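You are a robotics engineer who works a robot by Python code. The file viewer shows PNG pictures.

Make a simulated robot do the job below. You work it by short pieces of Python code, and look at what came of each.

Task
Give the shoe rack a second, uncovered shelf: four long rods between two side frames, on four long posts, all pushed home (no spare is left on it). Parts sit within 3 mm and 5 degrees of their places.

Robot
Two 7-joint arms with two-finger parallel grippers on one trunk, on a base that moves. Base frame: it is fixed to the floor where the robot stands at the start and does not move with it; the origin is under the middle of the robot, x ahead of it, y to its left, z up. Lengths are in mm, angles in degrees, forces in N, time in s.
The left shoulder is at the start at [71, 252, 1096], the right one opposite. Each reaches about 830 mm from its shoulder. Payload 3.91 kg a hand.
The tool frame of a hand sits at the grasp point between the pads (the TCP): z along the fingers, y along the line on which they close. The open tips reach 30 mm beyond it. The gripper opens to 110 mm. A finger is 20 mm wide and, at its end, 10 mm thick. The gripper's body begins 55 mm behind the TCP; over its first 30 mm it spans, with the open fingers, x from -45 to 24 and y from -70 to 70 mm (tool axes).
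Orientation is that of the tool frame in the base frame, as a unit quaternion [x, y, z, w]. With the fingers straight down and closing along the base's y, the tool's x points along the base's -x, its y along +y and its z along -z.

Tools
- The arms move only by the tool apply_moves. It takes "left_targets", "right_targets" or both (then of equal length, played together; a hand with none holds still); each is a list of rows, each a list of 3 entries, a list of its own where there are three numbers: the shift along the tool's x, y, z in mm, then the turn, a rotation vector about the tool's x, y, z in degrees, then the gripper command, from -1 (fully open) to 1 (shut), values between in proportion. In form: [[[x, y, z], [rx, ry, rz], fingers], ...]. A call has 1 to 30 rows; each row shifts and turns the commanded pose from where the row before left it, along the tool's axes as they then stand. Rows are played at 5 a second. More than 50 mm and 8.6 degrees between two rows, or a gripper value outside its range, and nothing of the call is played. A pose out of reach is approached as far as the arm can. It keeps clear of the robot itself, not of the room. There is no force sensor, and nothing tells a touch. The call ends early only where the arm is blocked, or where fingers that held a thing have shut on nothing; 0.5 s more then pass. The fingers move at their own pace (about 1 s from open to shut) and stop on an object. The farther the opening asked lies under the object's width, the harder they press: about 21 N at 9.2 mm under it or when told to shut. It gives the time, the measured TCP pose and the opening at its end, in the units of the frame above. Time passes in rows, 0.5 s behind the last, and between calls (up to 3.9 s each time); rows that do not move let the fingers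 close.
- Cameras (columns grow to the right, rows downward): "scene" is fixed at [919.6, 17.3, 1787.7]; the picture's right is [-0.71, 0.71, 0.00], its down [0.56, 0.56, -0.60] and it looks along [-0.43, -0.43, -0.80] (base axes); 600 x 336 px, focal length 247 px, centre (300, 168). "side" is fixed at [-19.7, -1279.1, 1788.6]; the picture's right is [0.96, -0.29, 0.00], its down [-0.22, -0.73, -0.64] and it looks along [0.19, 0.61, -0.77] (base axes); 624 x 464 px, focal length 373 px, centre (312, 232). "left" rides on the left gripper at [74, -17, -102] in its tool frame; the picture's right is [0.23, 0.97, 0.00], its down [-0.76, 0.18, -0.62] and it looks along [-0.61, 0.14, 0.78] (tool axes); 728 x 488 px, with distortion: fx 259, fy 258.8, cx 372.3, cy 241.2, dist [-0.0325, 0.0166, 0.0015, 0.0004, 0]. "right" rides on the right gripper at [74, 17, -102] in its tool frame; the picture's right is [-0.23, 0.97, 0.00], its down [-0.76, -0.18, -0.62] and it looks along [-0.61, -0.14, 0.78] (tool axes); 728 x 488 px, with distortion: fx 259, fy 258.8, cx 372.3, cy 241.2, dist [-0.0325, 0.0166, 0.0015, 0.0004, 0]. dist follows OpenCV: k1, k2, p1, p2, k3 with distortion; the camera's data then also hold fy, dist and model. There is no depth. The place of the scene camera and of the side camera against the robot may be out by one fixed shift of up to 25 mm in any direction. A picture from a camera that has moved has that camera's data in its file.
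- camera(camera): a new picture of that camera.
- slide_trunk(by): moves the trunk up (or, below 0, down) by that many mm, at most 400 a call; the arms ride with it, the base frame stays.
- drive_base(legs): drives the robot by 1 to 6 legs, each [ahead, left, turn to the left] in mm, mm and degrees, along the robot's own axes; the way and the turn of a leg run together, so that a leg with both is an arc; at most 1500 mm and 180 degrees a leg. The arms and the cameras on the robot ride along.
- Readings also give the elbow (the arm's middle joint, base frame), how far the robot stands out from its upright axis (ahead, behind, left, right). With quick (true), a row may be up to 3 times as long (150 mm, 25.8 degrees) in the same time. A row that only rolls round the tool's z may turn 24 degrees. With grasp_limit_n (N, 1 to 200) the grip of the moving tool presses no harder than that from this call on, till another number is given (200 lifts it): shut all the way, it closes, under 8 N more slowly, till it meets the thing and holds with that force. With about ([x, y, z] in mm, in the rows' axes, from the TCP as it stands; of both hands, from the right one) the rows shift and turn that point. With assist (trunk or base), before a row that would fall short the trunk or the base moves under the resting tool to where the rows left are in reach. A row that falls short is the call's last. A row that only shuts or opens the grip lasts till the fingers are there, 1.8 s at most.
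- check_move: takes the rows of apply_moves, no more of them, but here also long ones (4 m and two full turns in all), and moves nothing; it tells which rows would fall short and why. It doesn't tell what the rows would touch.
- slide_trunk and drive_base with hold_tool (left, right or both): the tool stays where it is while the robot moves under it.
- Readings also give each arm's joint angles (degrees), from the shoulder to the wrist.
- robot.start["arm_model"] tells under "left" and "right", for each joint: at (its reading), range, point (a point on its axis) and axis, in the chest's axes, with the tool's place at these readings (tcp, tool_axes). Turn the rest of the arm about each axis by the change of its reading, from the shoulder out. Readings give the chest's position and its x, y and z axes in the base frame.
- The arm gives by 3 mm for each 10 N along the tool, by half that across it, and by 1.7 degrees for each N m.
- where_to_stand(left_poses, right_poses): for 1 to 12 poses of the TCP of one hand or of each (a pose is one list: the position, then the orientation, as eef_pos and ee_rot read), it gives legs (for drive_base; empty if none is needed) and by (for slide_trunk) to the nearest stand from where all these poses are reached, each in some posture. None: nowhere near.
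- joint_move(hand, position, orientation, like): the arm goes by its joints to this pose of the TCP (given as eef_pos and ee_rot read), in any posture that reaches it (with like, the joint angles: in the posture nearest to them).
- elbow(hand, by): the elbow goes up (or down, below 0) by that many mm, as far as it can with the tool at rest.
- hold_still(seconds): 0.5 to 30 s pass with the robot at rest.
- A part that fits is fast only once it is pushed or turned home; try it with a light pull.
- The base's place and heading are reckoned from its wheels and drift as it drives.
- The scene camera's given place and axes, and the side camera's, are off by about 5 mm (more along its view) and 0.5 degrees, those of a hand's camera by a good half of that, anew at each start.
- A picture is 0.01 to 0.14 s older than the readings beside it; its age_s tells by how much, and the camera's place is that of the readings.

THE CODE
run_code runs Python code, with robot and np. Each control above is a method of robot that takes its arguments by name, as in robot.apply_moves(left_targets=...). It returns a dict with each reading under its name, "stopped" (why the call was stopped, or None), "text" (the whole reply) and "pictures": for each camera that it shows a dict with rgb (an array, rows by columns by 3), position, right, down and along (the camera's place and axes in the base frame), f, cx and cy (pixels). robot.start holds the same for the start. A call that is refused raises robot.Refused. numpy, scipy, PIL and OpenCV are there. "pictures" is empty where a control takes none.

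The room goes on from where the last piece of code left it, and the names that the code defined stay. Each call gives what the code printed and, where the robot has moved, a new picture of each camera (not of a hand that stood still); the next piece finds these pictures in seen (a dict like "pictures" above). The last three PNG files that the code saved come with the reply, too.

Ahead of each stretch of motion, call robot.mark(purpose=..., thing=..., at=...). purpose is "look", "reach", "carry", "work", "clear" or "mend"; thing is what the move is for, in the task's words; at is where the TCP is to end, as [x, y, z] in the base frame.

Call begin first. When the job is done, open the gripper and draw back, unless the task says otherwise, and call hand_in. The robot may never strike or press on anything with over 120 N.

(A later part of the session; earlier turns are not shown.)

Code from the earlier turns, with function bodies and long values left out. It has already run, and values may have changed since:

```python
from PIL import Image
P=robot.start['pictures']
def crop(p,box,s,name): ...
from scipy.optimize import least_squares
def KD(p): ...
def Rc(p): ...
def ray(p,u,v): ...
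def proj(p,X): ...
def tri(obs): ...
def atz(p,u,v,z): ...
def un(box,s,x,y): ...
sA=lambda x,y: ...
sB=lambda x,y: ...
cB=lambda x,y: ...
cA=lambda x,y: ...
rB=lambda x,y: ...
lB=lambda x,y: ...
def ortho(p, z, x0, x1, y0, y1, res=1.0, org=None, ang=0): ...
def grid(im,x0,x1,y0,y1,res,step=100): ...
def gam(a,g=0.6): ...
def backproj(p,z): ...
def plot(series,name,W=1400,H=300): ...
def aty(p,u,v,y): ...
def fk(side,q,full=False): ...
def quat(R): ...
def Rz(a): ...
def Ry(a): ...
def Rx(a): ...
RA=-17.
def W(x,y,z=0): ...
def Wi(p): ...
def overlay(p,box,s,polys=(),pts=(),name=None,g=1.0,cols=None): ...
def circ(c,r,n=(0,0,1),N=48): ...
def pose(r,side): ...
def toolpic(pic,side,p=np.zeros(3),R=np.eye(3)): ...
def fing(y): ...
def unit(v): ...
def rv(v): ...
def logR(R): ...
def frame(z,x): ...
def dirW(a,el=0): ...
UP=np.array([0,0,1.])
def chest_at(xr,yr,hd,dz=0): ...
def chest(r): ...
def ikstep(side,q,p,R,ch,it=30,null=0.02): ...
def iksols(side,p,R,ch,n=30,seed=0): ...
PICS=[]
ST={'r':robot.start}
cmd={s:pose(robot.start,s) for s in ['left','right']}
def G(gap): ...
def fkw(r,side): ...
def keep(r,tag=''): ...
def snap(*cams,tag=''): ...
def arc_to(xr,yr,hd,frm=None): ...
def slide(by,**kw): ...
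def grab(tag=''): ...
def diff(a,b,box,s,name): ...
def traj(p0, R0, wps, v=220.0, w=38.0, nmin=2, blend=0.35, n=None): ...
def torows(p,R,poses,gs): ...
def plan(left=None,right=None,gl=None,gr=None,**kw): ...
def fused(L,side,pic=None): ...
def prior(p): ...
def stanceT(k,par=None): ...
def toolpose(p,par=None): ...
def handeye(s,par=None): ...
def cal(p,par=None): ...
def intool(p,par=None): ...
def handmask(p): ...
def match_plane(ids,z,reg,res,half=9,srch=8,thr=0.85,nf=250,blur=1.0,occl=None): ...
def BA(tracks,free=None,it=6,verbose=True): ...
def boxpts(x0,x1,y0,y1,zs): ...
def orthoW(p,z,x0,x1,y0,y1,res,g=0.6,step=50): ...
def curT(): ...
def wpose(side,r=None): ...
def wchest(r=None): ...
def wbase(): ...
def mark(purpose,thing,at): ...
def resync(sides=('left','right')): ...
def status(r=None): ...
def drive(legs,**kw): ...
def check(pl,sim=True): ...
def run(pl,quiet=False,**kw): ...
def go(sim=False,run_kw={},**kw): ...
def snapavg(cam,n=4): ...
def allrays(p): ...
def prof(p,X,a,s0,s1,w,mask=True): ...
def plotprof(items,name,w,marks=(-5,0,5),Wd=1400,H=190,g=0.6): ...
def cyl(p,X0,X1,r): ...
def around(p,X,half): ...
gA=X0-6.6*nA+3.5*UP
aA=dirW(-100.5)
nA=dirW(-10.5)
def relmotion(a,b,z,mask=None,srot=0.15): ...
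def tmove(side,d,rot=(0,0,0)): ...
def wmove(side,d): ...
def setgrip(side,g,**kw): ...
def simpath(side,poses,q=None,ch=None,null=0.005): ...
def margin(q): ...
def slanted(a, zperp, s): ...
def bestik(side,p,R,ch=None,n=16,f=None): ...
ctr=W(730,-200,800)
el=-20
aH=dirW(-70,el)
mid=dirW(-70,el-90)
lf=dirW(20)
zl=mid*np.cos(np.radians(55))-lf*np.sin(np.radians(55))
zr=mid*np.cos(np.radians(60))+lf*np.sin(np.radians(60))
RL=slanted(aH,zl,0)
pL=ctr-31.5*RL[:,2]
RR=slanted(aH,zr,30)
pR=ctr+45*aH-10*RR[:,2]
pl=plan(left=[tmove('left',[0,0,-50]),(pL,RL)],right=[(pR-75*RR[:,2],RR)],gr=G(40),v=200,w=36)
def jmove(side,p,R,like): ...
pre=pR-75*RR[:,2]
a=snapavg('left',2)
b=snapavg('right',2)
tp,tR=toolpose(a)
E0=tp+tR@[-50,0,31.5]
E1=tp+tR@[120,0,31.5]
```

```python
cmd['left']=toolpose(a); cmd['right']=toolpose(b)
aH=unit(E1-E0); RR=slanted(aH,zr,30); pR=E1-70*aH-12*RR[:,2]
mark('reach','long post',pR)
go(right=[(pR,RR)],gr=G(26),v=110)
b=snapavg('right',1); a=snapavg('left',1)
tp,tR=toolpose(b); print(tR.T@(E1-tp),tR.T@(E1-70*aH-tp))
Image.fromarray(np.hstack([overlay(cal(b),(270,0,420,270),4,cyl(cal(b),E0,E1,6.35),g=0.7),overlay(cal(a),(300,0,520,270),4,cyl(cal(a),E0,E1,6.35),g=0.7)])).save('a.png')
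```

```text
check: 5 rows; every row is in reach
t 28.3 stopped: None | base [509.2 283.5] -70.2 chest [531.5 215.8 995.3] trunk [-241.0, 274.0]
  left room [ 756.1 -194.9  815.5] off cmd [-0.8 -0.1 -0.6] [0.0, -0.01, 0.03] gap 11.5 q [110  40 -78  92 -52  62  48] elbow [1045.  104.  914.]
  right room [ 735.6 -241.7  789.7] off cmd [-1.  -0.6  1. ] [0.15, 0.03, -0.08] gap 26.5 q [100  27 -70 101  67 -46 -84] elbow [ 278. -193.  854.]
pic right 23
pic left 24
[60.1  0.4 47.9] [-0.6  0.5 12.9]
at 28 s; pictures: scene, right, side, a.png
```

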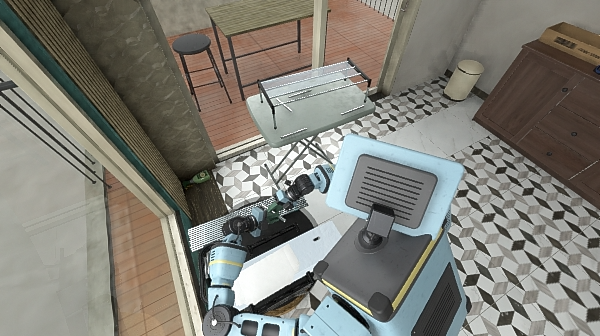

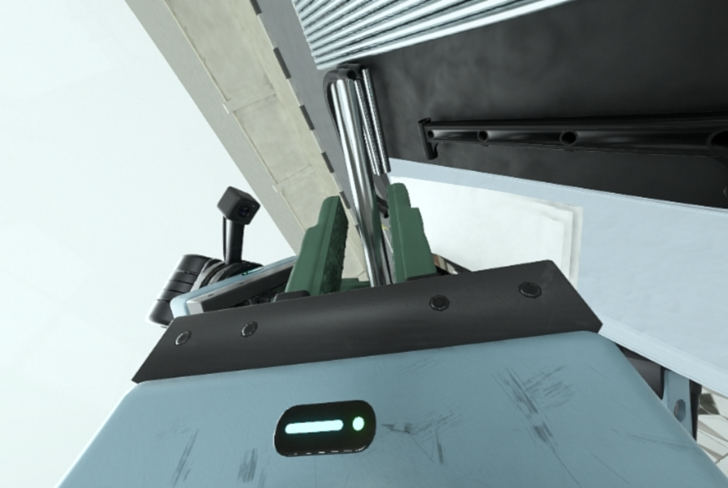

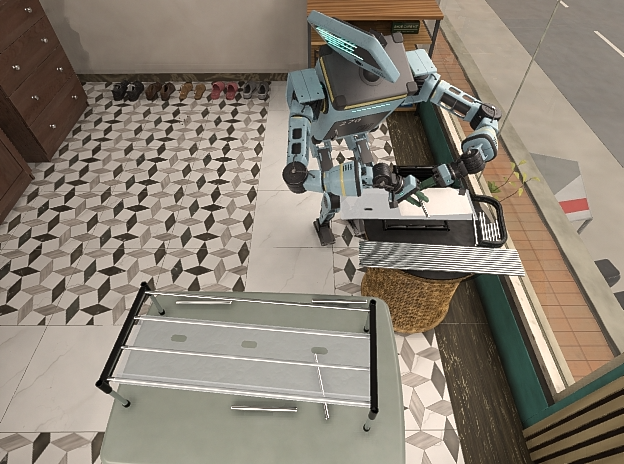

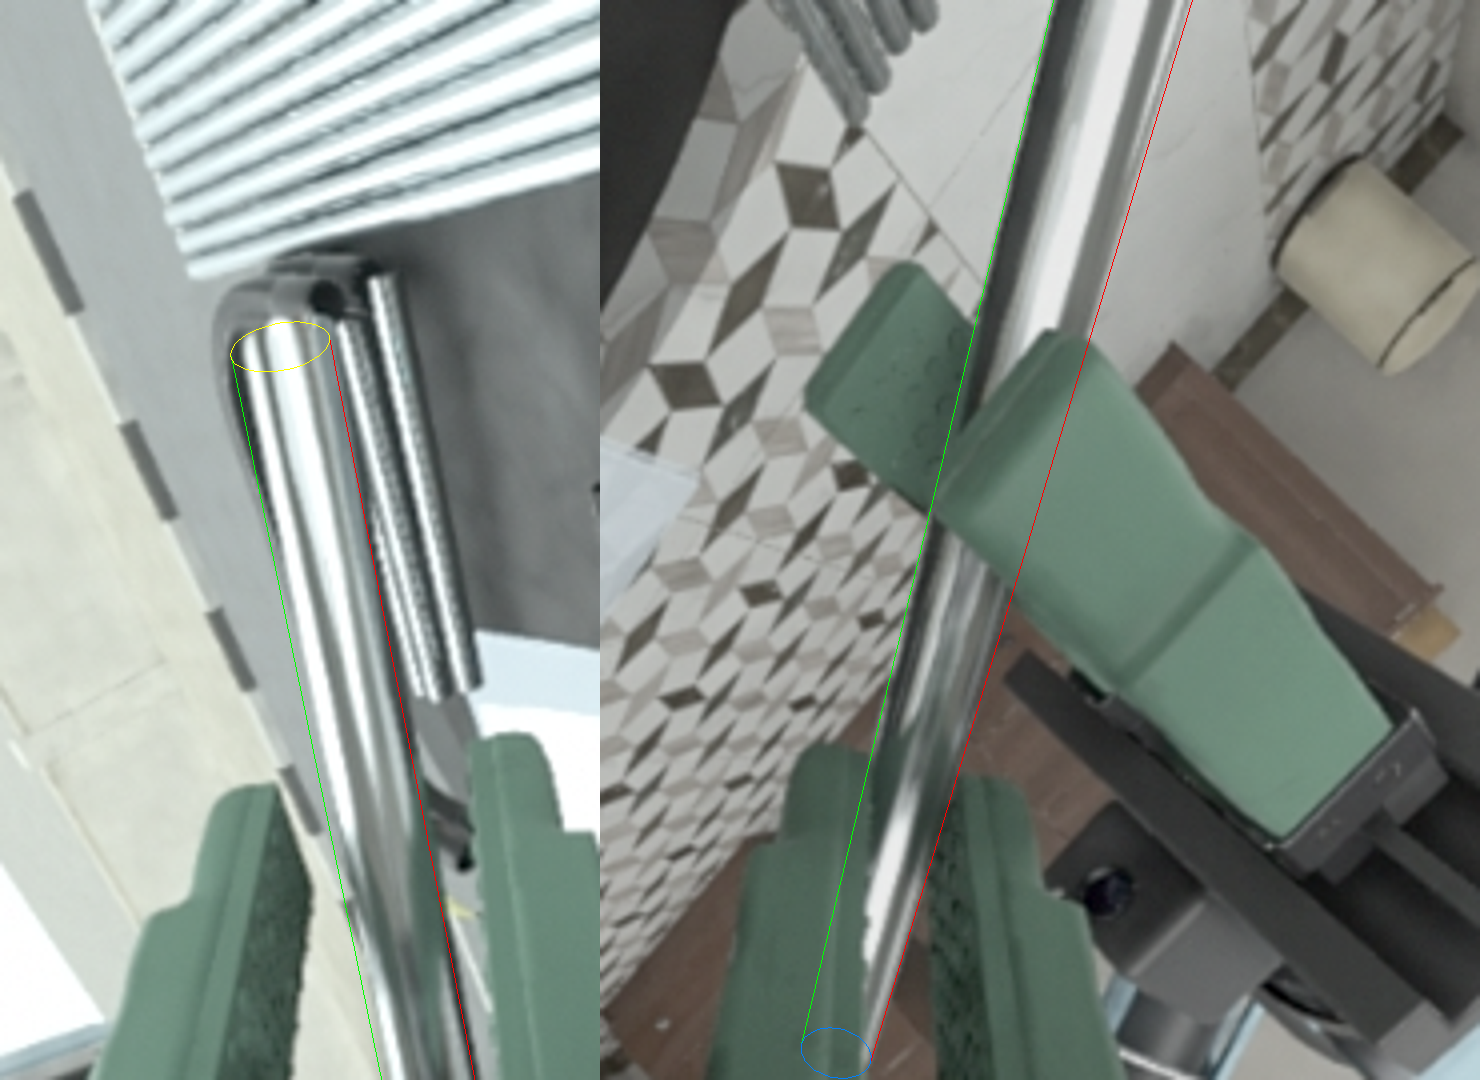

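```python
setgrip('right',1,grasp_limit_n=200)
assert 9<ST['r']['right_finger_gap']<13.5
b=snapavg('right',2); a=snapavg('left',2); HO=(a,b)
gB=gA+12.9*nA; tipB=gB+116*aA
def postgrasp(tip,a,s=25,L=68,depth=5.6):
    R=slanted(a,-UP,s); sr=np.radians(s); c=np.array([-10+depth*np.sin(sr),0,30-depth*np.cos(sr)]); d=np.array([np.cos(sr),0,np.sin(sr)])
    m=c+d*(depth/np.tan(sr)-depth*np.tan(sr))/2; tt=m+L*d
    return tip-R@tt,R,tt,d
pB,RB,ttB,dB=postgrasp(tipB,aA); print(ttB)
mark('reach','long post',pB)
setgrip('left',G(20),grasp_limit_n=200,quiet=True)
go(left=[tmove('left',[0,0,-50]),(pB+70*UP,RB),(pB+25*UP,RB)],sim=True)
a=snapavg('left',3)
overlay(cal(a),(250,0,480,280),4,cyl(cal(a),tipB-170*aA,tipB,6.35),name='a.png',g=0.7)
a,b=HO
Image.fromarray(np.hstack([overlay(cal(b),(270,0,420,270),4,cyl(cal(b),E0,E1,6.35),g=0.7),overlay(cal(a),(300,0,520,270),4,cyl(cal(a),E0,E1,6.35),g=0.7)])).save('b.png')
```

```text
t 28.8 stopped: None | base [509.2 283.5] -70.2 chest [531.6 215.8 995.3] trunk [-241.0, 274.0]
  left room [ 756.2 -194.8  815.9] off cmd [-0.6 -0.  -0.2] [0.01, 0.03, 0.01] gap 11.4 q [110  40 -77  92 -52  62  48] elbow [1045.  104.  914.]
  right room [ 735.7 -241.6  789.5] off cmd [-0.9 -0.5  0.9] [-0.06, -0.07, -0.03] gap 11.5 q [100  27 -70 101  67 -46 -84] elbow [ 280. -193.  851.]
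pic right 25
pic left 26
[58.3  0.  55.6]
   sim left 4 [ 874. -203.  788.] q [115.  45. -79.  85. -64.  72.  29.] err 0.0 elbow [1062.  122.  935.]
   sim left 8 [ 964. -219.  723.] q [114.  48. -85.  83. -86.  64.  11.] err 0.0 elbow [1070.  138.  931.]
   sim left 12 [1020. -228.  637.] q [ 107.   48.  -89.   78. -101.   49.    2.] err 0.0 elbow [1066.  144.  901.]
check: 13 rows; every row is in reach
t 32.4 stopped: None | base [509.2 283.5] -70.2 chest [532.5 214.1 992.7] trunk [-241.0, 274.0]
  left room [1019.9 -226.5  637. ] off cmd [ 0.3  1.8 -0.3] [-0.03, 0.01, 0.29] gap 20.3 q [ 107   49  -89   79 -102   49    3] elbow [1067.  144.  899.]
  right room [ 736.  -241.9  789.3] off cmd [-0.6 -0.8  0.6] [0.11, -0.03, 0.01] gap 11.4 q [100  27 -70 101  67 -46 -84] elbow [ 279. -196.  852.]
pic left 27
at 32 s; pictures: scene, right, left, side, a.png, b.png
```

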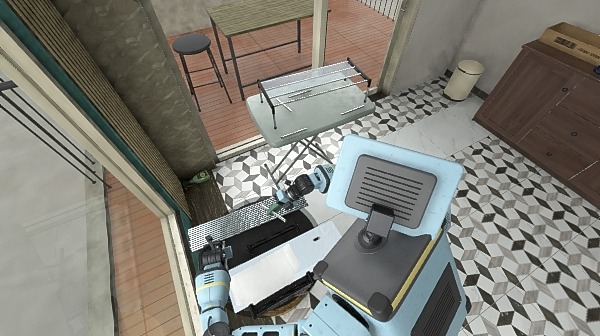

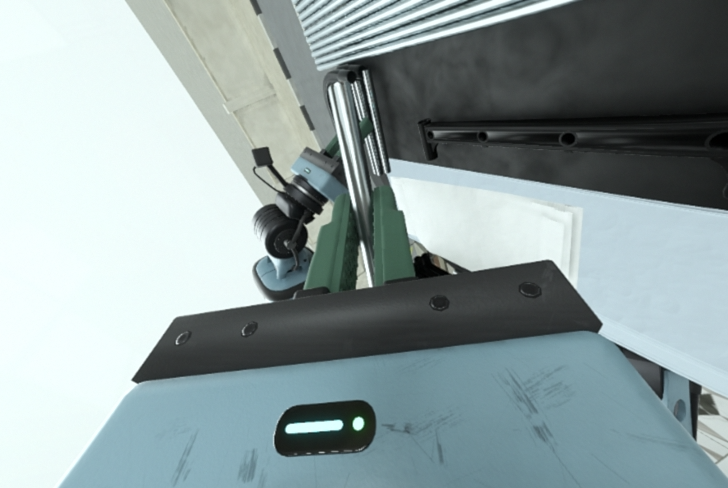

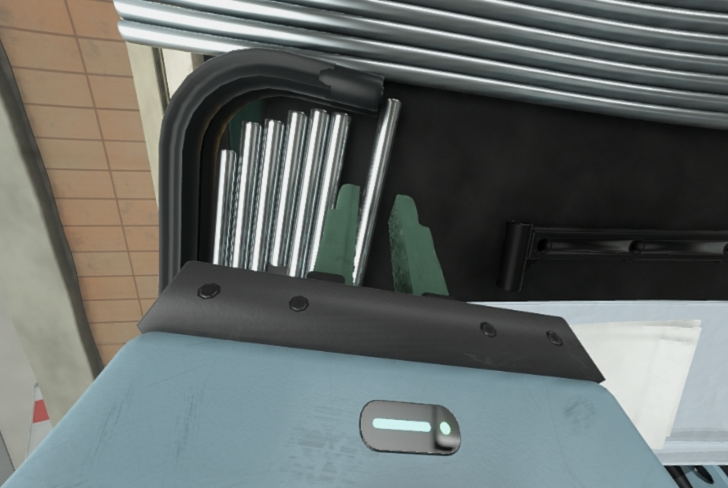

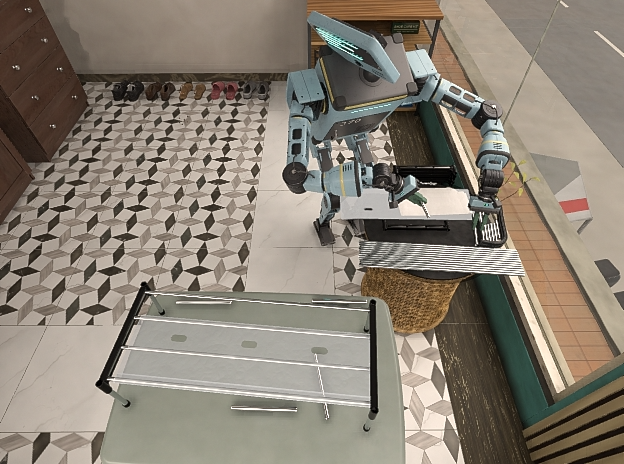

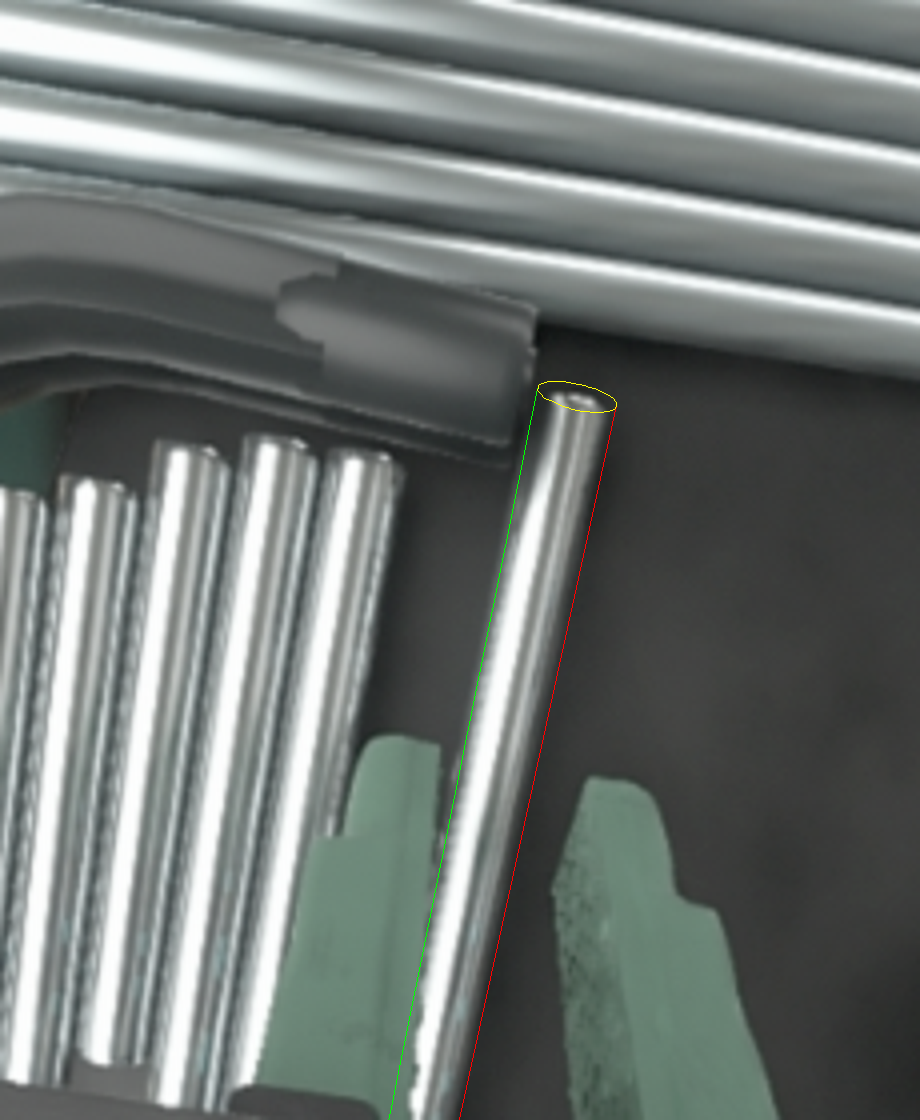

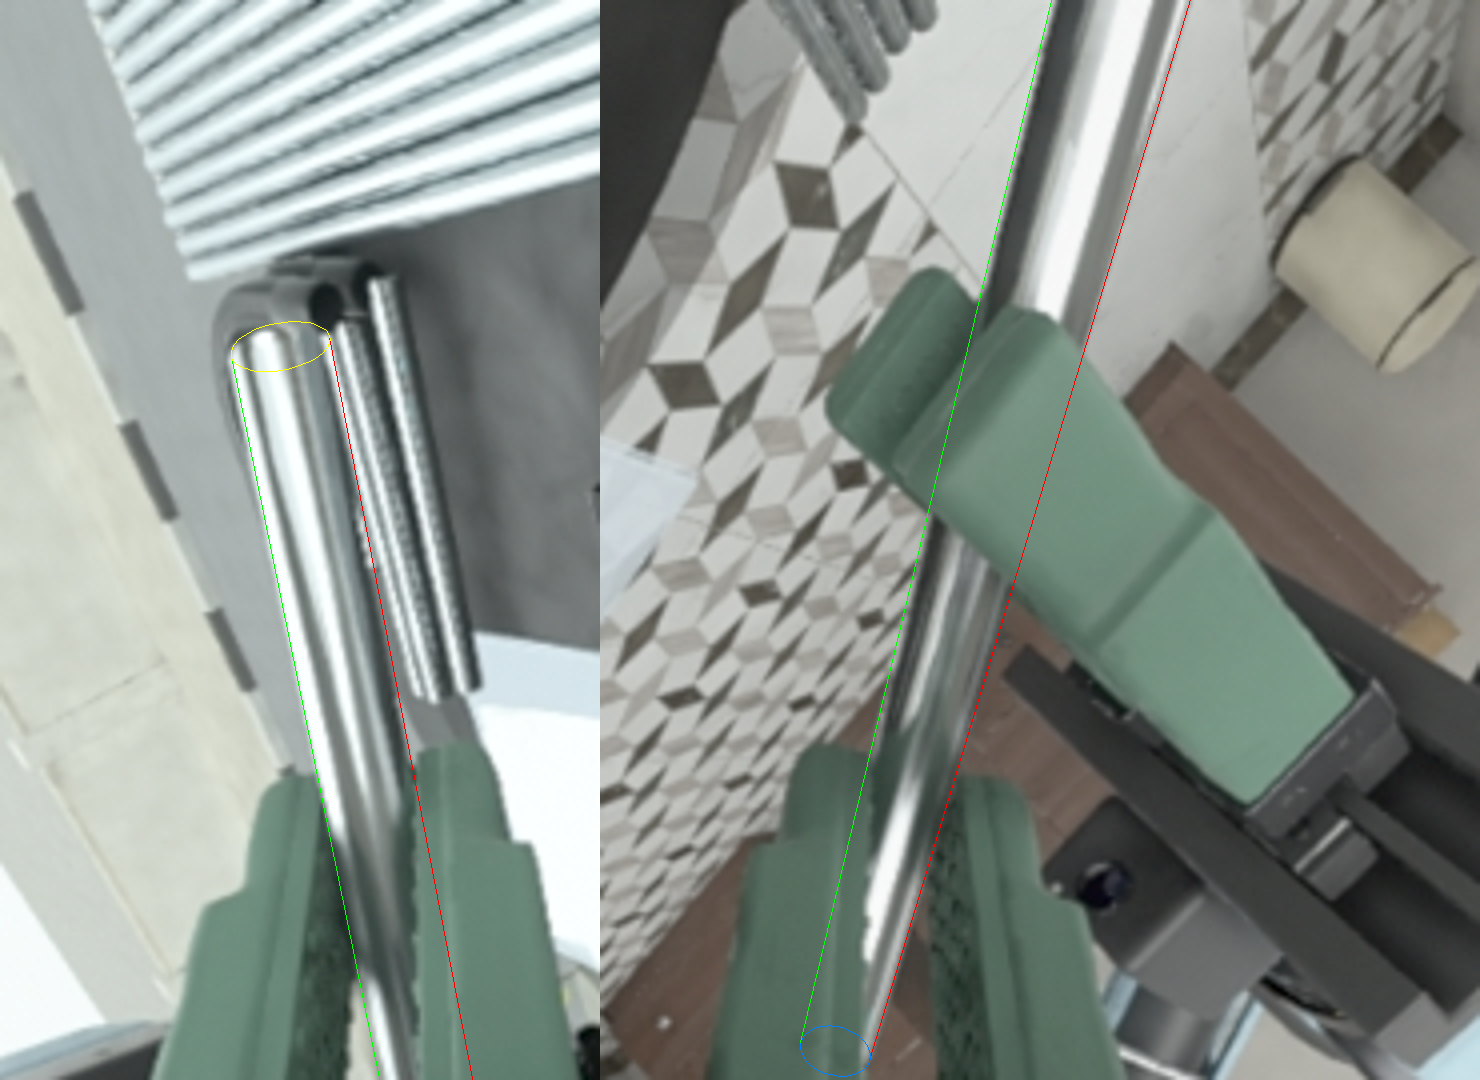

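```python
tp,tR=toolpose(HO[1]); HELD={'right':(tR.T@(E1-tp),tR.T@aH)}; print(HELD)
a=PICS[27]; cmd['left']=toolpose(a)
tipB=tipB-1.5*aA+0.3*nA
pB,RB,ttB,dB=postgrasp(tipB,aA,depth=5.3)
go(left=[(pB,RB)],gl=G(17),v=45)
a1=snapavg('left',2)
setgrip('left',1)
assert 9<ST['r']['left_finger_gap']<13.5
a2=snapavg('left',2)
tp,tR=toolpose(a2); HELD['left']=(tR.T@(tipB-tp),tR.T@aA); print(HELD)
mark('carry','long post',pB+60*UP)
go(left=[wmove('left',60*UP-12*nA)],v=100)
a3=snapavg('left',2)
Image.fromarray(np.hstack([overlay(intool(a),(300,30,460,290),3,cyl(intool(a),HELD['left'][0]-100*HELD['left'][1],HELD['left'][0],6),g=0.7) for a in (a1,a2,a3)])).save('a.png')
```

```text
{'right': (array([60.1,  0.4, 47.9]), array([0.9, 0. , 0.5]))}
check: 4 rows; every row is in reach
t 33.6 stopped: None | base [509.2 283.5] -70.2 chest [532.5 214.1 992.7] trunk [-241.0, 274.0]
  left room [1016.9 -228.   611.2] off cmd [-3.2 -0.9 -1.4] [0.11, 0.03, -0.23] gap 17.6 q [ 105   47  -91   76 -102   46    2] elbow [1063.  142.  889.]
  right room [ 736.1 -241.9  789.4] off cmd [-0.5 -0.8  0.7] [0.1, -0.07, 0.01] gap 11.4 q [100  27 -70 101  67 -46 -84] elbow [ 279. -192.  853.]
pic left 28
t 34.2 stopped: None | base [509.2 283.5] -70.2 chest [532.5 214.1 992.7] trunk [-241.0, 274.0]
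  left room [1016.8 -228.   611.3] off cmd [-3.3 -0.9 -1.3] [0.11, 0.03, -0.23] gap 11.4 q [ 105   47  -91   76 -102   46    2] elbow [1063.  142.  889.]
  right room [ 736.1 -241.9  789.4] off cmd [-0.5 -0.8  0.7] [0.1, -0.07, 0.01] gap 11.4 q [100  27 -70 101  67 -46 -84] elbow [ 277. -191.  851.]
pic left 29
{'right': (array([60.1,  0.4, 47.9]), array([0.9, 0. , 0.5])), 'left': (array([57. , -2.8, 54.7]), array([ 0.9, -0. ,  0.4]))}
check: 5 rows; every row is in reach
t 35.6 stopped: None | base [509.2 283.5] -70.2 chest [532.5 214.2 992.7] trunk [-241.0, 274.0]
  left room [1007.4 -227.1  670.8] off cmd [-0.9 -2.1 -1.8] [0.09, 0.02, -0.21] gap 11.4 q [ 110   50  -89   84 -102   53    6] elbow [1074.  150.  914.]
  right room [ 736.  -241.9  789.4] off cmd [-0.6 -0.8  0.7] [0.1, -0.07, 0.01] gap 11.4 q [100  27 -70 101  67 -46 -84] elbow [ 278. -192.  851.]
pic left 30
at 36 s; pictures: scene, left, side, a.png
```

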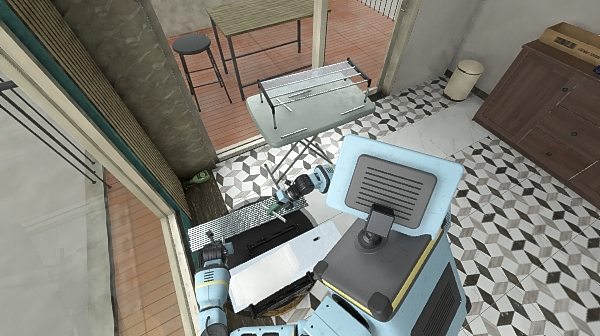

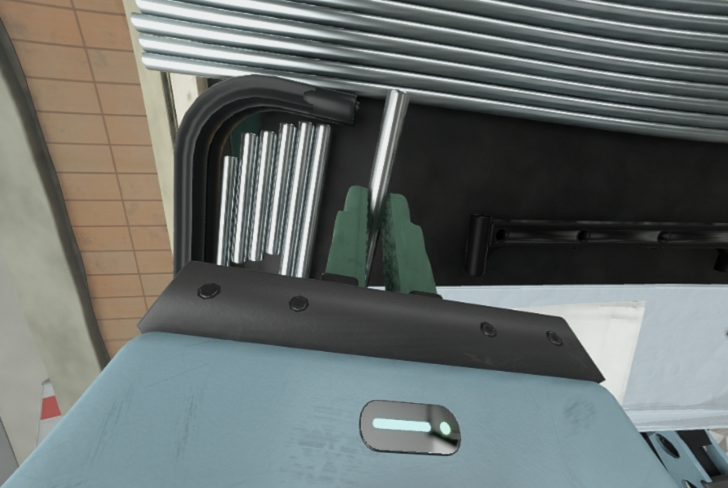

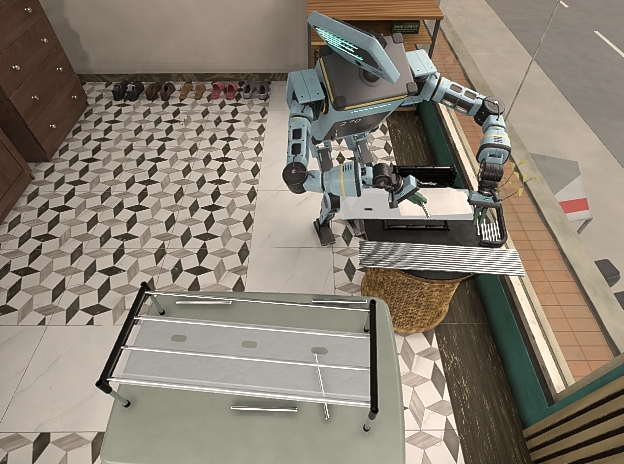

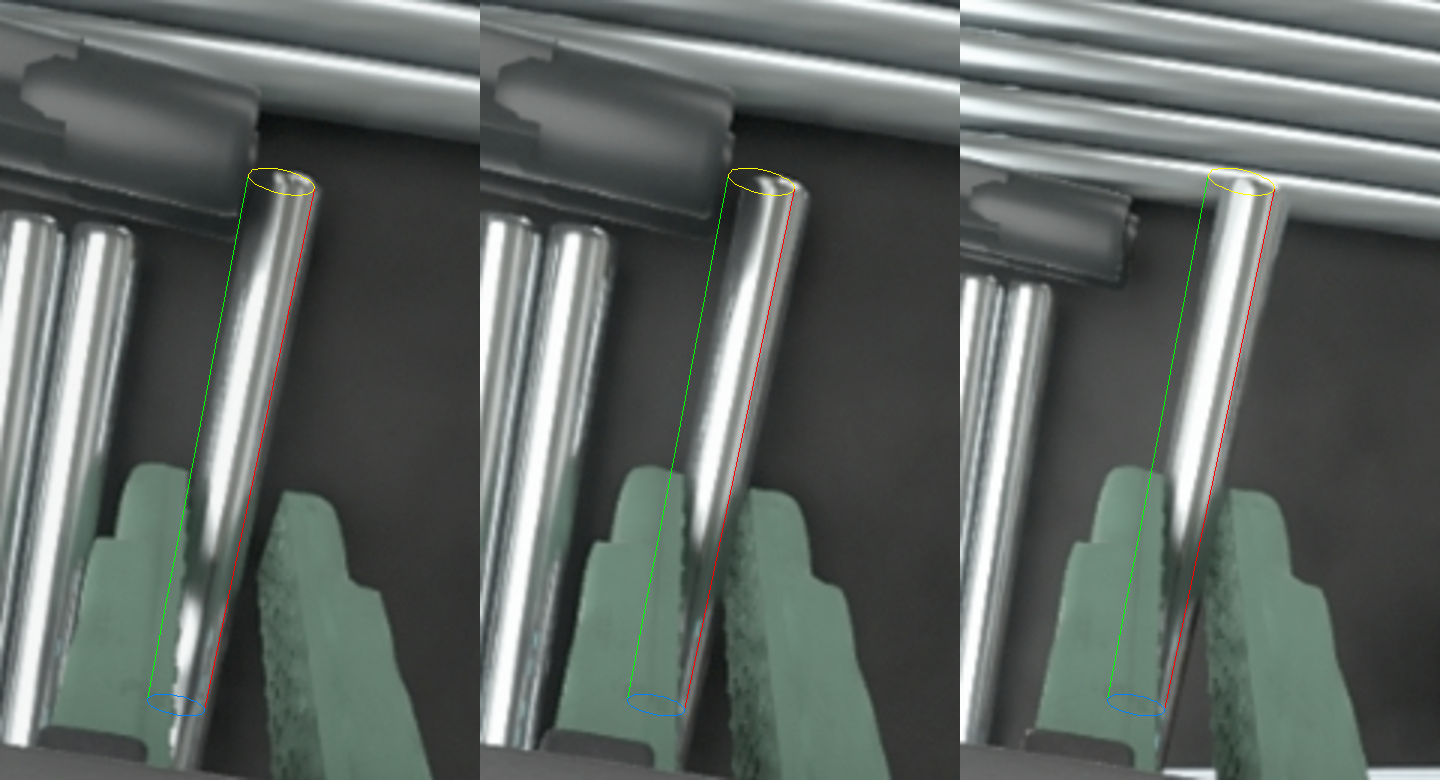

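```python
keep(robot.hold_still(seconds=0.5)); status()
a4=snapavg('left',2); relmotion(a3,a4,590,[(215,100,335,262),(460,200,728,290)])
HELD['left']=(np.array([57,-0.3,54.7]),dB)
# rack from the calibrated fixed cameras
crop(PICS[8]['rgb'],(245,45,385,150),9,'a.png')
cS,cC=cal(11),cal(8)
def rackpts(v):
    x,y,a,z,Lx,Ly=v; R=Rz(RA+a); c=W(x,y,z)
    return {k:c+R@[sx*Lx/2,sy*Ly/2,0] for k,(sx,sy) in dict(NL=(1,1),FL=(1,-1),NR=(-1,1),FR=(-1,-1)).items()}
obs=[(cS,'NL',un((80,260),4,1171,168)),(cS,'FL',un((80,260),4,1179,600)),(cS,'NR',un((80,260),4,254,97)),(cS,'FR',un((80,260),4,77,496)),
     (cC,'NL',un((235,40),8,303,540)),(cC,'FL',un((235,40),8,186,322)),(cal(1),'NL',un((0,0),5,435,600))]
s=least_squares(lambda v:np.concatenate([proj(c,rackpts(v)[k])[0]-uv for c,k,uv in obs]),[190,-850,-4.7,918,614,270]); print(s.x,s.fun)
RK=s.x; print({k:Wi(v) for k,v in rackpts(RK).items()})
for n,(u,v) in dict(p1a=(1147,167),p1b=(930,164),p2a=(607,170),p2b=(386,171)).items(): print(n,Wi(atz(cS,*un((80,260),4,u,v),760)))
print('p1a',(lambda X:(Wi(X[0]),X[1]))(tri([(cS,*un((80,260),4,1147,167)),(cal(1),*un((0,0),5,1087,538)),(cC,*un((235,40),8,368,778))])))
Image.fromarray(orthoW(cS,752,-300,700,-1200,-500,0.8,g=1,step=100)).save('b.png')
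```

```text
t 36.1 stopped: None | base [509.2 283.5] -70.2 chest [532.5 214.1 992.7] trunk [-241.0, 274.0]
  left room [1007.8 -227.2  670.5] off cmd [-0.5 -2.3 -2.1] [0.1, 0.01, -0.17] gap 11.4 q [ 110   50  -89   84 -102   53    6] elbow [1074.  150.  914.]
  right room [ 736.1 -241.9  789.4] off cmd [-0.5 -0.8  0.7] [0.1, -0.07, 0.01] gap 11.4 q [100  27 -70 101  67 -46 -84] elbow [ 280. -192.  854.]
pic left 31
moved (tool axes) [0.02, -0.33, -0.55, -0.01, -0.12, -0.02] n 150 med res 0.3
[ 174.8 -857.    -5.   915.5  623.6  266.1] [ 0.3  0.   0.1 -0.   0.   0.  -0.  -0.1 -0.3 -1.3 -0.1 -0.3  0.3 -0.4]
{'NL': array([ 497. , -751.4,  915.5]), 'FL': array([  474. , -1016.6,   915.5]), 'NR': array([-124.3, -697.4,  915.5]), 'FR': array([-147.3, -962.6,  915.5])}
p1a [ 505.2 -662.7  760. ]
p1b [ 336.8 -660.3  760. ]
p2a [  86.2 -665.8  760. ]
p2b [ -85.3 -666.9  760. ]
p1a (array([ 504.3, -660.2,  758.4]), [1.8, 1.9, 3.0])
at 36 s; pictures: scene, side, a.png, b.png
```

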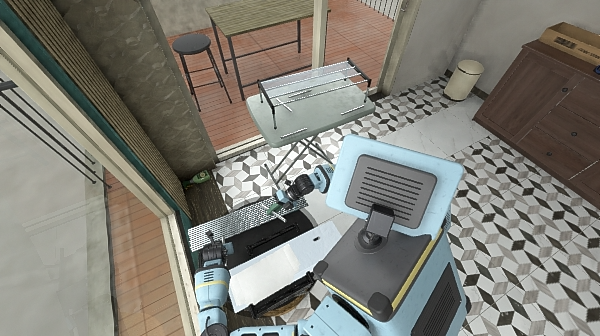

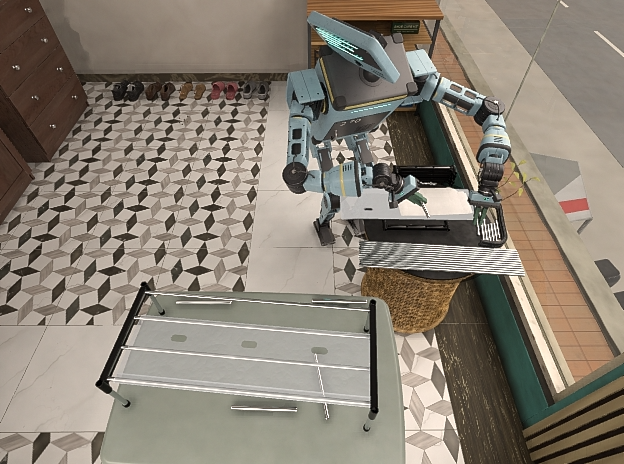

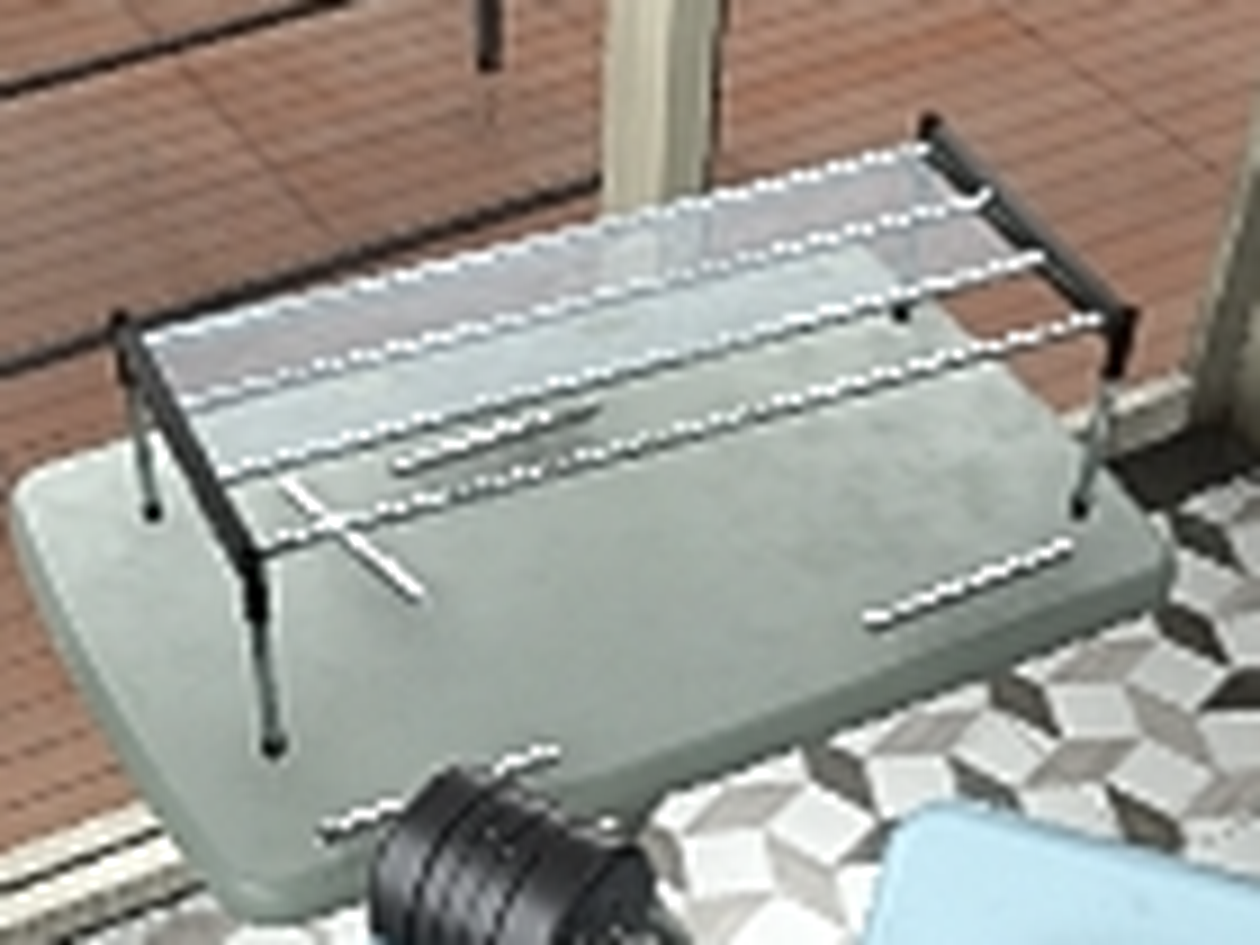

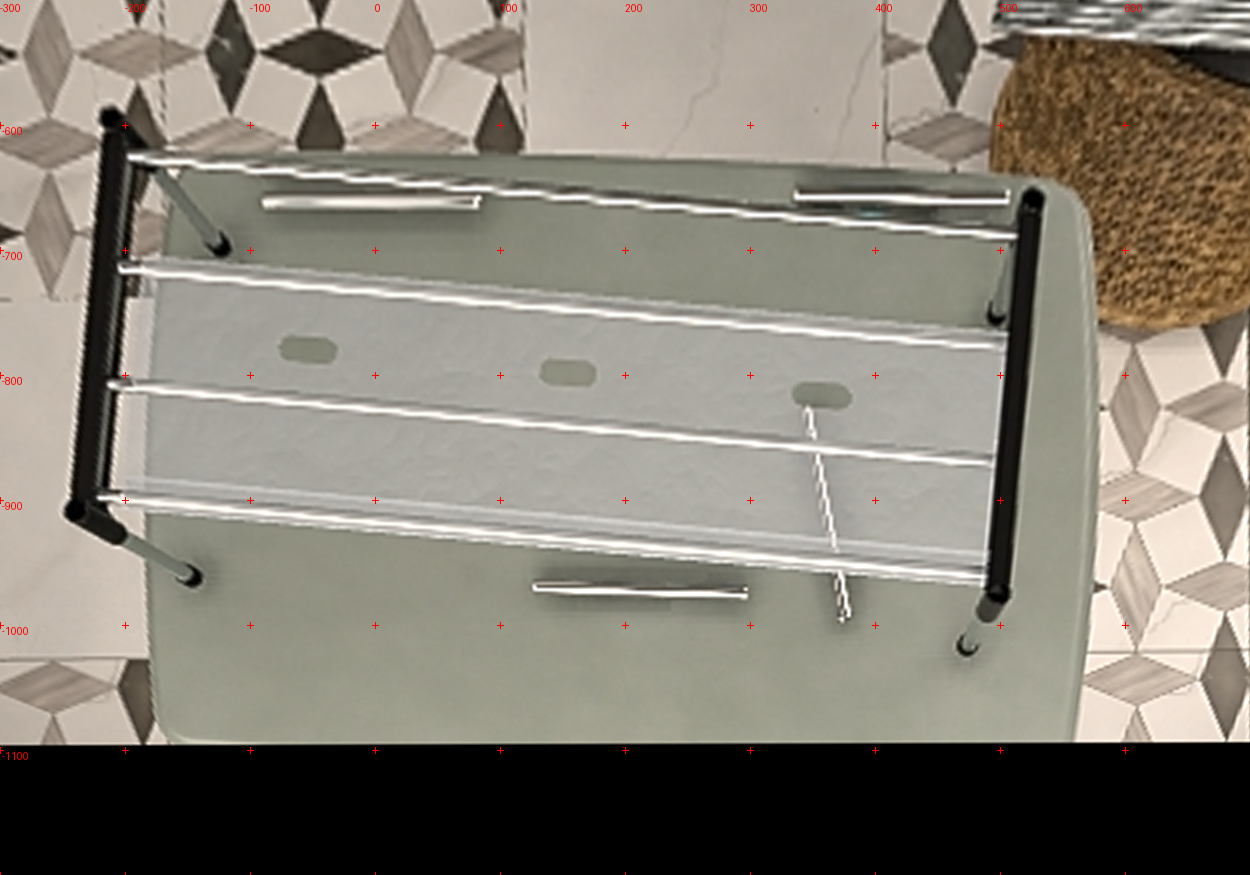

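```python
def chest_at(xr,yr,hd,dz=0):
    R=Rz(hd+RA); return W(xr,yr,0)+R@np.array([51-0.2*dz,0,1106.5+0.94*dz]),R@Ry(30-0.056*dz)
def hold_pose(side,tip,az,adir=-UP):
    # tool pose that puts the held part's tip at tip, pointing along adir, the hand pointing toward azimuth az
    tt,d=HELD[side]; A=frame(d,[0,0,1.]); B=frame(adir,dirW(az)); R=B@A.T; return tip-R@tt,R
S=rackpts(RK); ch=chest_at(215,-360,-95,120)
T={'R far':('right',hold_pose('right',S['FR'],-55)),'R near':('right',hold_pose('right',S['NR'],-50)),'L far':('left',hold_pose('left',S['FL'],-135)),'L near':('left',hold_pose('left',S['NL'],-140)),
   'R pick':('right',postgrasp(W(86,-666,758),dirW(0))[:2]),'L pick':('left',postgrasp(W(337,-660,758),dirW(179))[:2]),
   'R pick2':('right',postgrasp(W(-85,-666,758),dirW(180))[:2]),'L pick2':('left',postgrasp(W(505,-660,758),dirW(-1))[:2])}
for k,(s,(p,R)) in T.items():
    print(k)
    for m,q,el in [x for x in iksols(s,p,R,ch,30) if x[1][1]<85][:4]: print('    ',round(m),np.round(q),np.round(Wi(el)))
for s,k,o in [('right','R far','FL'),('left','L far','FR')]:
    print(s,proj(toolpic(P[s],s,*T[k][1]),[S[o],S[o]+60*UP]))
```

```text
R far
     55 [ 54.  39. -13.  89.  73. -58. -33.] [-256. -523.  998.]
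     32 [101.  62. -94.  89. -60.  19. 140.] [-335. -535. 1170.]
     24 [  55.   42.  -18.   89. -104.   55.  148.] [-268. -521. 1010.]
     14 [ 127.   56. -133.   89.   10.   11.   82.] [-321. -561. 1240.]
R near
     8 [-45.  72.  44. 136. -84.  21. 147.] [-356. -288. 1161.]
     8 [-29.  65.  34. 136. -89.  31. 149.] [-340. -273. 1114.]
     8 [  0.  33.  30. 136. -99.  70. 145.] [-227. -285.  953.]
     8 [-16.  55.  29. 136. -93.  44. 149.] [-311. -265. 1055.]
L far
     54 [ 61.  58. -41.  90.  99. -33. -38.] [ 721. -587. 1073.]
     54 [ 50.  44. -14.  90.  83. -50. -38.] [ 675. -582. 1005.]
     36 [ 75.  63. -62.  90. -67.  24. 136.] [ 734. -596. 1116.]
     29 [ 53.  50. -24.  90. -91.  43. 143.] [ 696. -582. 1030.]
L near
     10 [-47.  67.  45. 134. 118. -20. -58.] [ 785. -361. 1155.]
     10 [ -2.  28.  35. 134. -92.  70. 137.] [ 643. -343.  944.]
     10 [-37.  63.  39. 134. -71.  26. 128.] [ 775. -348. 1124.]
     10 [-39.  64.  40. 134. -69.  25. 127.] [ 777. -351. 1131.]
R pick
     26 [  27.   39.  -32.  118. -125.   82.  -54.] [-241. -409.  945.]
     26 [  34.   46.  -42.  118. -121.   74.  -49.] [-269. -430.  973.]
     22 [  20.   27.  -19.  118. -133.   93.  -63.] [-181. -382.  908.]
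     22 [  20.   26.  -18.  118. -133.   93.  -63.] [-179. -381.  908.]
L pick
     19 [   6.   28.   -7.  125. -133.   91.  -62.] [ 618. -382.  919.]
     19 [  11.   44.  -20.  125. -126.   77.  -51.] [ 686. -421.  963.]
     19 [  16.   52.  -29.  125. -124.   69.  -45.] [ 713. -448.  992.]
     17 [   6.   17.   -0.  125. -139.   98.  -70.] [ 566. -368.  899.]
R pick2
     7 [  13.  -16.  -13.  115.  -45. -106.  -97.] [  60. -364.  893.]
     7 [ 13. -16. -13. 115. 135. 105.  83.] [  61. -364.  893.]
     0 [  17.   -3.  -23.  115.  -32. -115.  -85.] [ -11. -379.  879.]
     0 [  57.   33.  -75.  115. -149.  115.  157.] [-209. -539.  969.]
L pick2
     7 [  6. -16.  -8. 122. 136. 105.  85.] [ 372. -355.  898.]
     7 [   6.  -16.   -7.  122.  -45. -105.  -96.] [ 370. -355.  898.]
     4 [  93.   37. -120.  122. -125.   91. -168.] [ 619. -700. 1098.]
     2 [  54.   42.  -76.  122. -145.  113.  169.] [ 648. -589.  986.]
right [[653.3 113.3]
 [654.5 147.9]]
left [[ 96.5  93.3]
 [ 98.  128.9]]
at 36 s; pictures: none, as the robot has not moved
```

```python
mark('carry','long post',S['FL']+100*UP)
slide(240); print(ST['r']['chest axes'])
def from_stance(pose_,xr,yr,hd):
    b=wbase(); Rb=Rz(b[2])@Rz(hd+RA).T; return np.array([b[0],b[1],0])+Rb@(pose_[0]-W(xr,yr)),Rb@pose_[1]
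SR=(222,-305,-95)
tl=from_stance(hold_pose('left',S['FL']+W(-50,90,90),-135),*SR); tr=from_stance(hold_pose('right',S['FR']+W(65,80,90),-55),*SR)
pl=plan(left=[tl],right=[tr]); check(pl)
```

```text
t 39.6 stopped: None | base [509.2 283.5] -70.2 chest [ 510.5  274.7 1232.7] trunk [-481.0, 34.0]
  left room [1006.  -225.4  908.5] off cmd [0. 0. 0.] [0.0, 0.0, 0.0] gap 11.4 q [  81   38  -72   64 -105   59   -8] elbow [1014.  158. 1121.]
  right room [ 736.1 -241.3 1025.2] off cmd [0. 0. 0.] [0.0, 0.0, 0.0] gap 11.4 q [  76   20  -63   85   73  -49 -100] elbow [ 295. -129. 1084.]
[[0.0569, -0.9643, -0.2585], [0.9983, 0.059, -0.0001], [0.0153, -0.258, 0.966]]
   sim left 8 [ 990. -206.  972.] q [ 78.  43. -60.  65. -83.  67.  38.] err 0.0 elbow [1030.  184. 1124.]
   sim left 16 [ 975. -187. 1032.] q [ 71.  54. -54.  83. -72.  50.  95.] err 0.0 elbow [1057.  249. 1120.]
   sim left 23 [ 963. -172. 1080.] q [ 74.  64. -61. 103. -94.  28. 170.] err 0.0 elbow [1076.  294. 1151.]
   sim right 8 [ 636. -286. 1046.] q [ 68.  34. -53.  96.  73. -46. -67.] err 0.0 elbow [ 207. -113. 1069.]
   sim right 16 [ 542. -329. 1066.] q [ 63.  44. -43. 101.  73. -47. -35.] err 0.0 elbow [ 145.  -92. 1072.]
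   sim right 23 [ 466. -363. 1081.] q [ 60.  50. -36. 100.  74. -50. -10.] err 0.1 elbow [ 108.  -78. 1086.]
check: 24 rows; every row is in reach
at 40 s; pictures: scene, right, left, side
```

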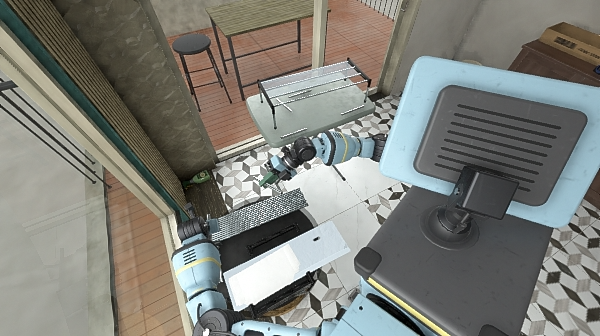

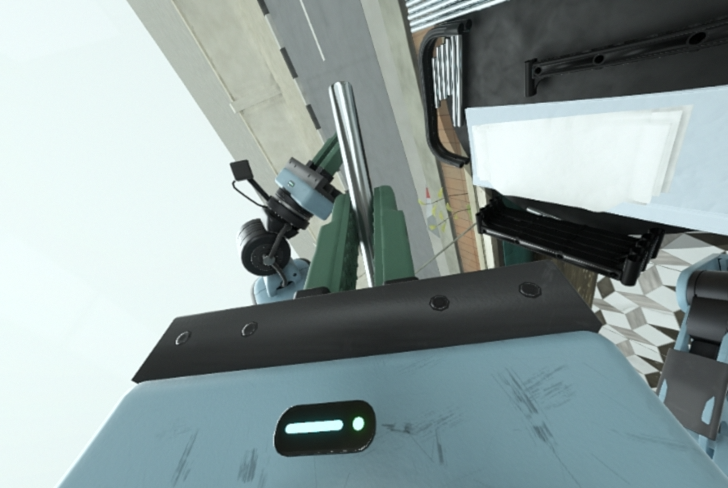

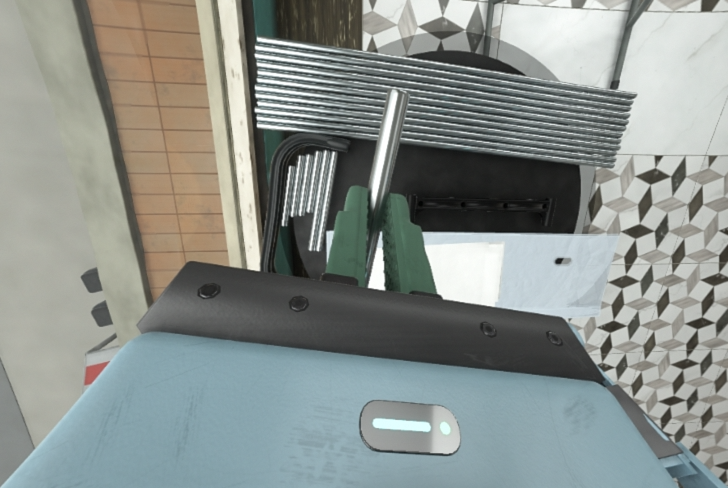

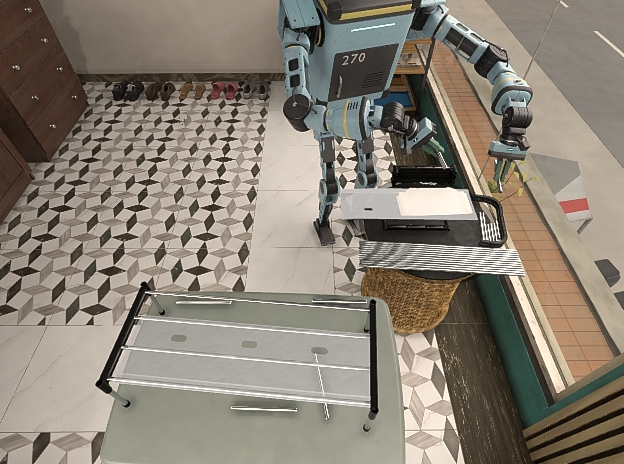

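```python
a=snapavg('left',3); b=snapavg('right',3)
def chest_at(xr,yr,hd,dz=0):
    R=Rz(hd+RA); f=lambda v: np.polyval(np.polyfit([-120,0,120],v,2),dz)
    return W(xr,yr,0)+R@np.array([f([73.5,51,9]),0,f([994,1106.5,1232.7])]),R@Ry(f([36.7,30,15]))
SR=(220,-335,-95)
tl=from_stance(hold_pose('left',S['FL']+W(-60,70,70),-142),*SR); tr=from_stance(hold_pose('right',S['FR']+W(70,60,70),-52),*SR)
go(left=[tl],right=[tr],sim=True)
b0=wbase(); l1=arc_to(215,170,-88,frm=b0); l2=arc_to(*SR,frm=[*W(215,170)[:2],-88+RA]); print(l1,l2)
drive([l1,l2])
a=snapavg('left',3); b=snapavg('right',3); c=snapavg('side',3)
```

```text
pic left 32
pic right 33
   sim left 8 [ 987. -204.  965.] q [ 79.  41. -61.  63. -83.  69.  36.] err 0.0 elbow [1026.  177. 1124.]
   sim left 16 [ 969. -184. 1017.] q [ 71.  52. -54.  80. -70.  55.  89.] err 0.0 elbow [1052.  239. 1115.]
   sim left 23 [ 954. -167. 1060.] q [ 71.  63. -60. 100. -78.  30. 150.] err 0.0 elbow [1073.  292. 1141.]
   sim right 8 [ 637. -282. 1039.] q [ 68.  34. -53.  96.  74. -46. -68.] err 0.0 elbow [ 207. -112. 1067.]
   sim right 16 [ 543. -320. 1051.] q [ 62.  44. -44. 100.  75. -46. -38.] err 0.0 elbow [ 142.  -88. 1069.]
   sim right 23 [ 468. -352. 1061.] q [ 58.  51. -37. 101.  77. -47. -14.] err 0.1 elbow [ 102.  -72. 1083.]
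check: 24 rows; every row is in reach
t 44.9 stopped: None | base [509.2 283.5] -70.2 chest [ 510.4  274.7 1232.7] trunk [-481.0, 34.0]
  left room [ 953.7 -168.2 1062.9] off cmd [-0.4 -0.8  2.6] [-0.3, 0.31, -0.2] gap 11.4 q [ 70  62 -58  99 -78  31 150] elbow [1069.  290. 1138.]
  right room [ 468.7 -353.3 1065.4] off cmd [ 1.1 -1.7  4. ] [-0.6, -0.03, 0.12] gap 11.4 q [ 58  51 -36 100  77 -48 -15] elbow [ 106.  -72. 1080.]
[55.97423316913446, -311.6127908979554, -17.84631867835617] [505.01008530045596, 18.228980504674997, -7.0]
t 51.3 stopped: None | base [ 226.1 -319.2] -94.5 chest [ 223.3 -329.3 1232.5] trunk [-481.0, 33.0]
  left room [ 449.3 -914.4 1062.4] off cmd [0. 0. 0.] [0.0, 0.0, 0.0] gap 11.4 q [ 70  62 -58 100 -79  30 151] elbow [ 747. -543. 1136.]
  right room [ -69.6 -886.3 1065.1] off cmd [0. 0. 0.] [0.0, 0.0, 0.0] gap 11.4 q [ 58  50 -36 100  77 -48 -15] elbow [-285. -479. 1080.]
[]
pic left 34
pic right 35
pic side 36
at 51 s; pictures: scene, right, left, side
```

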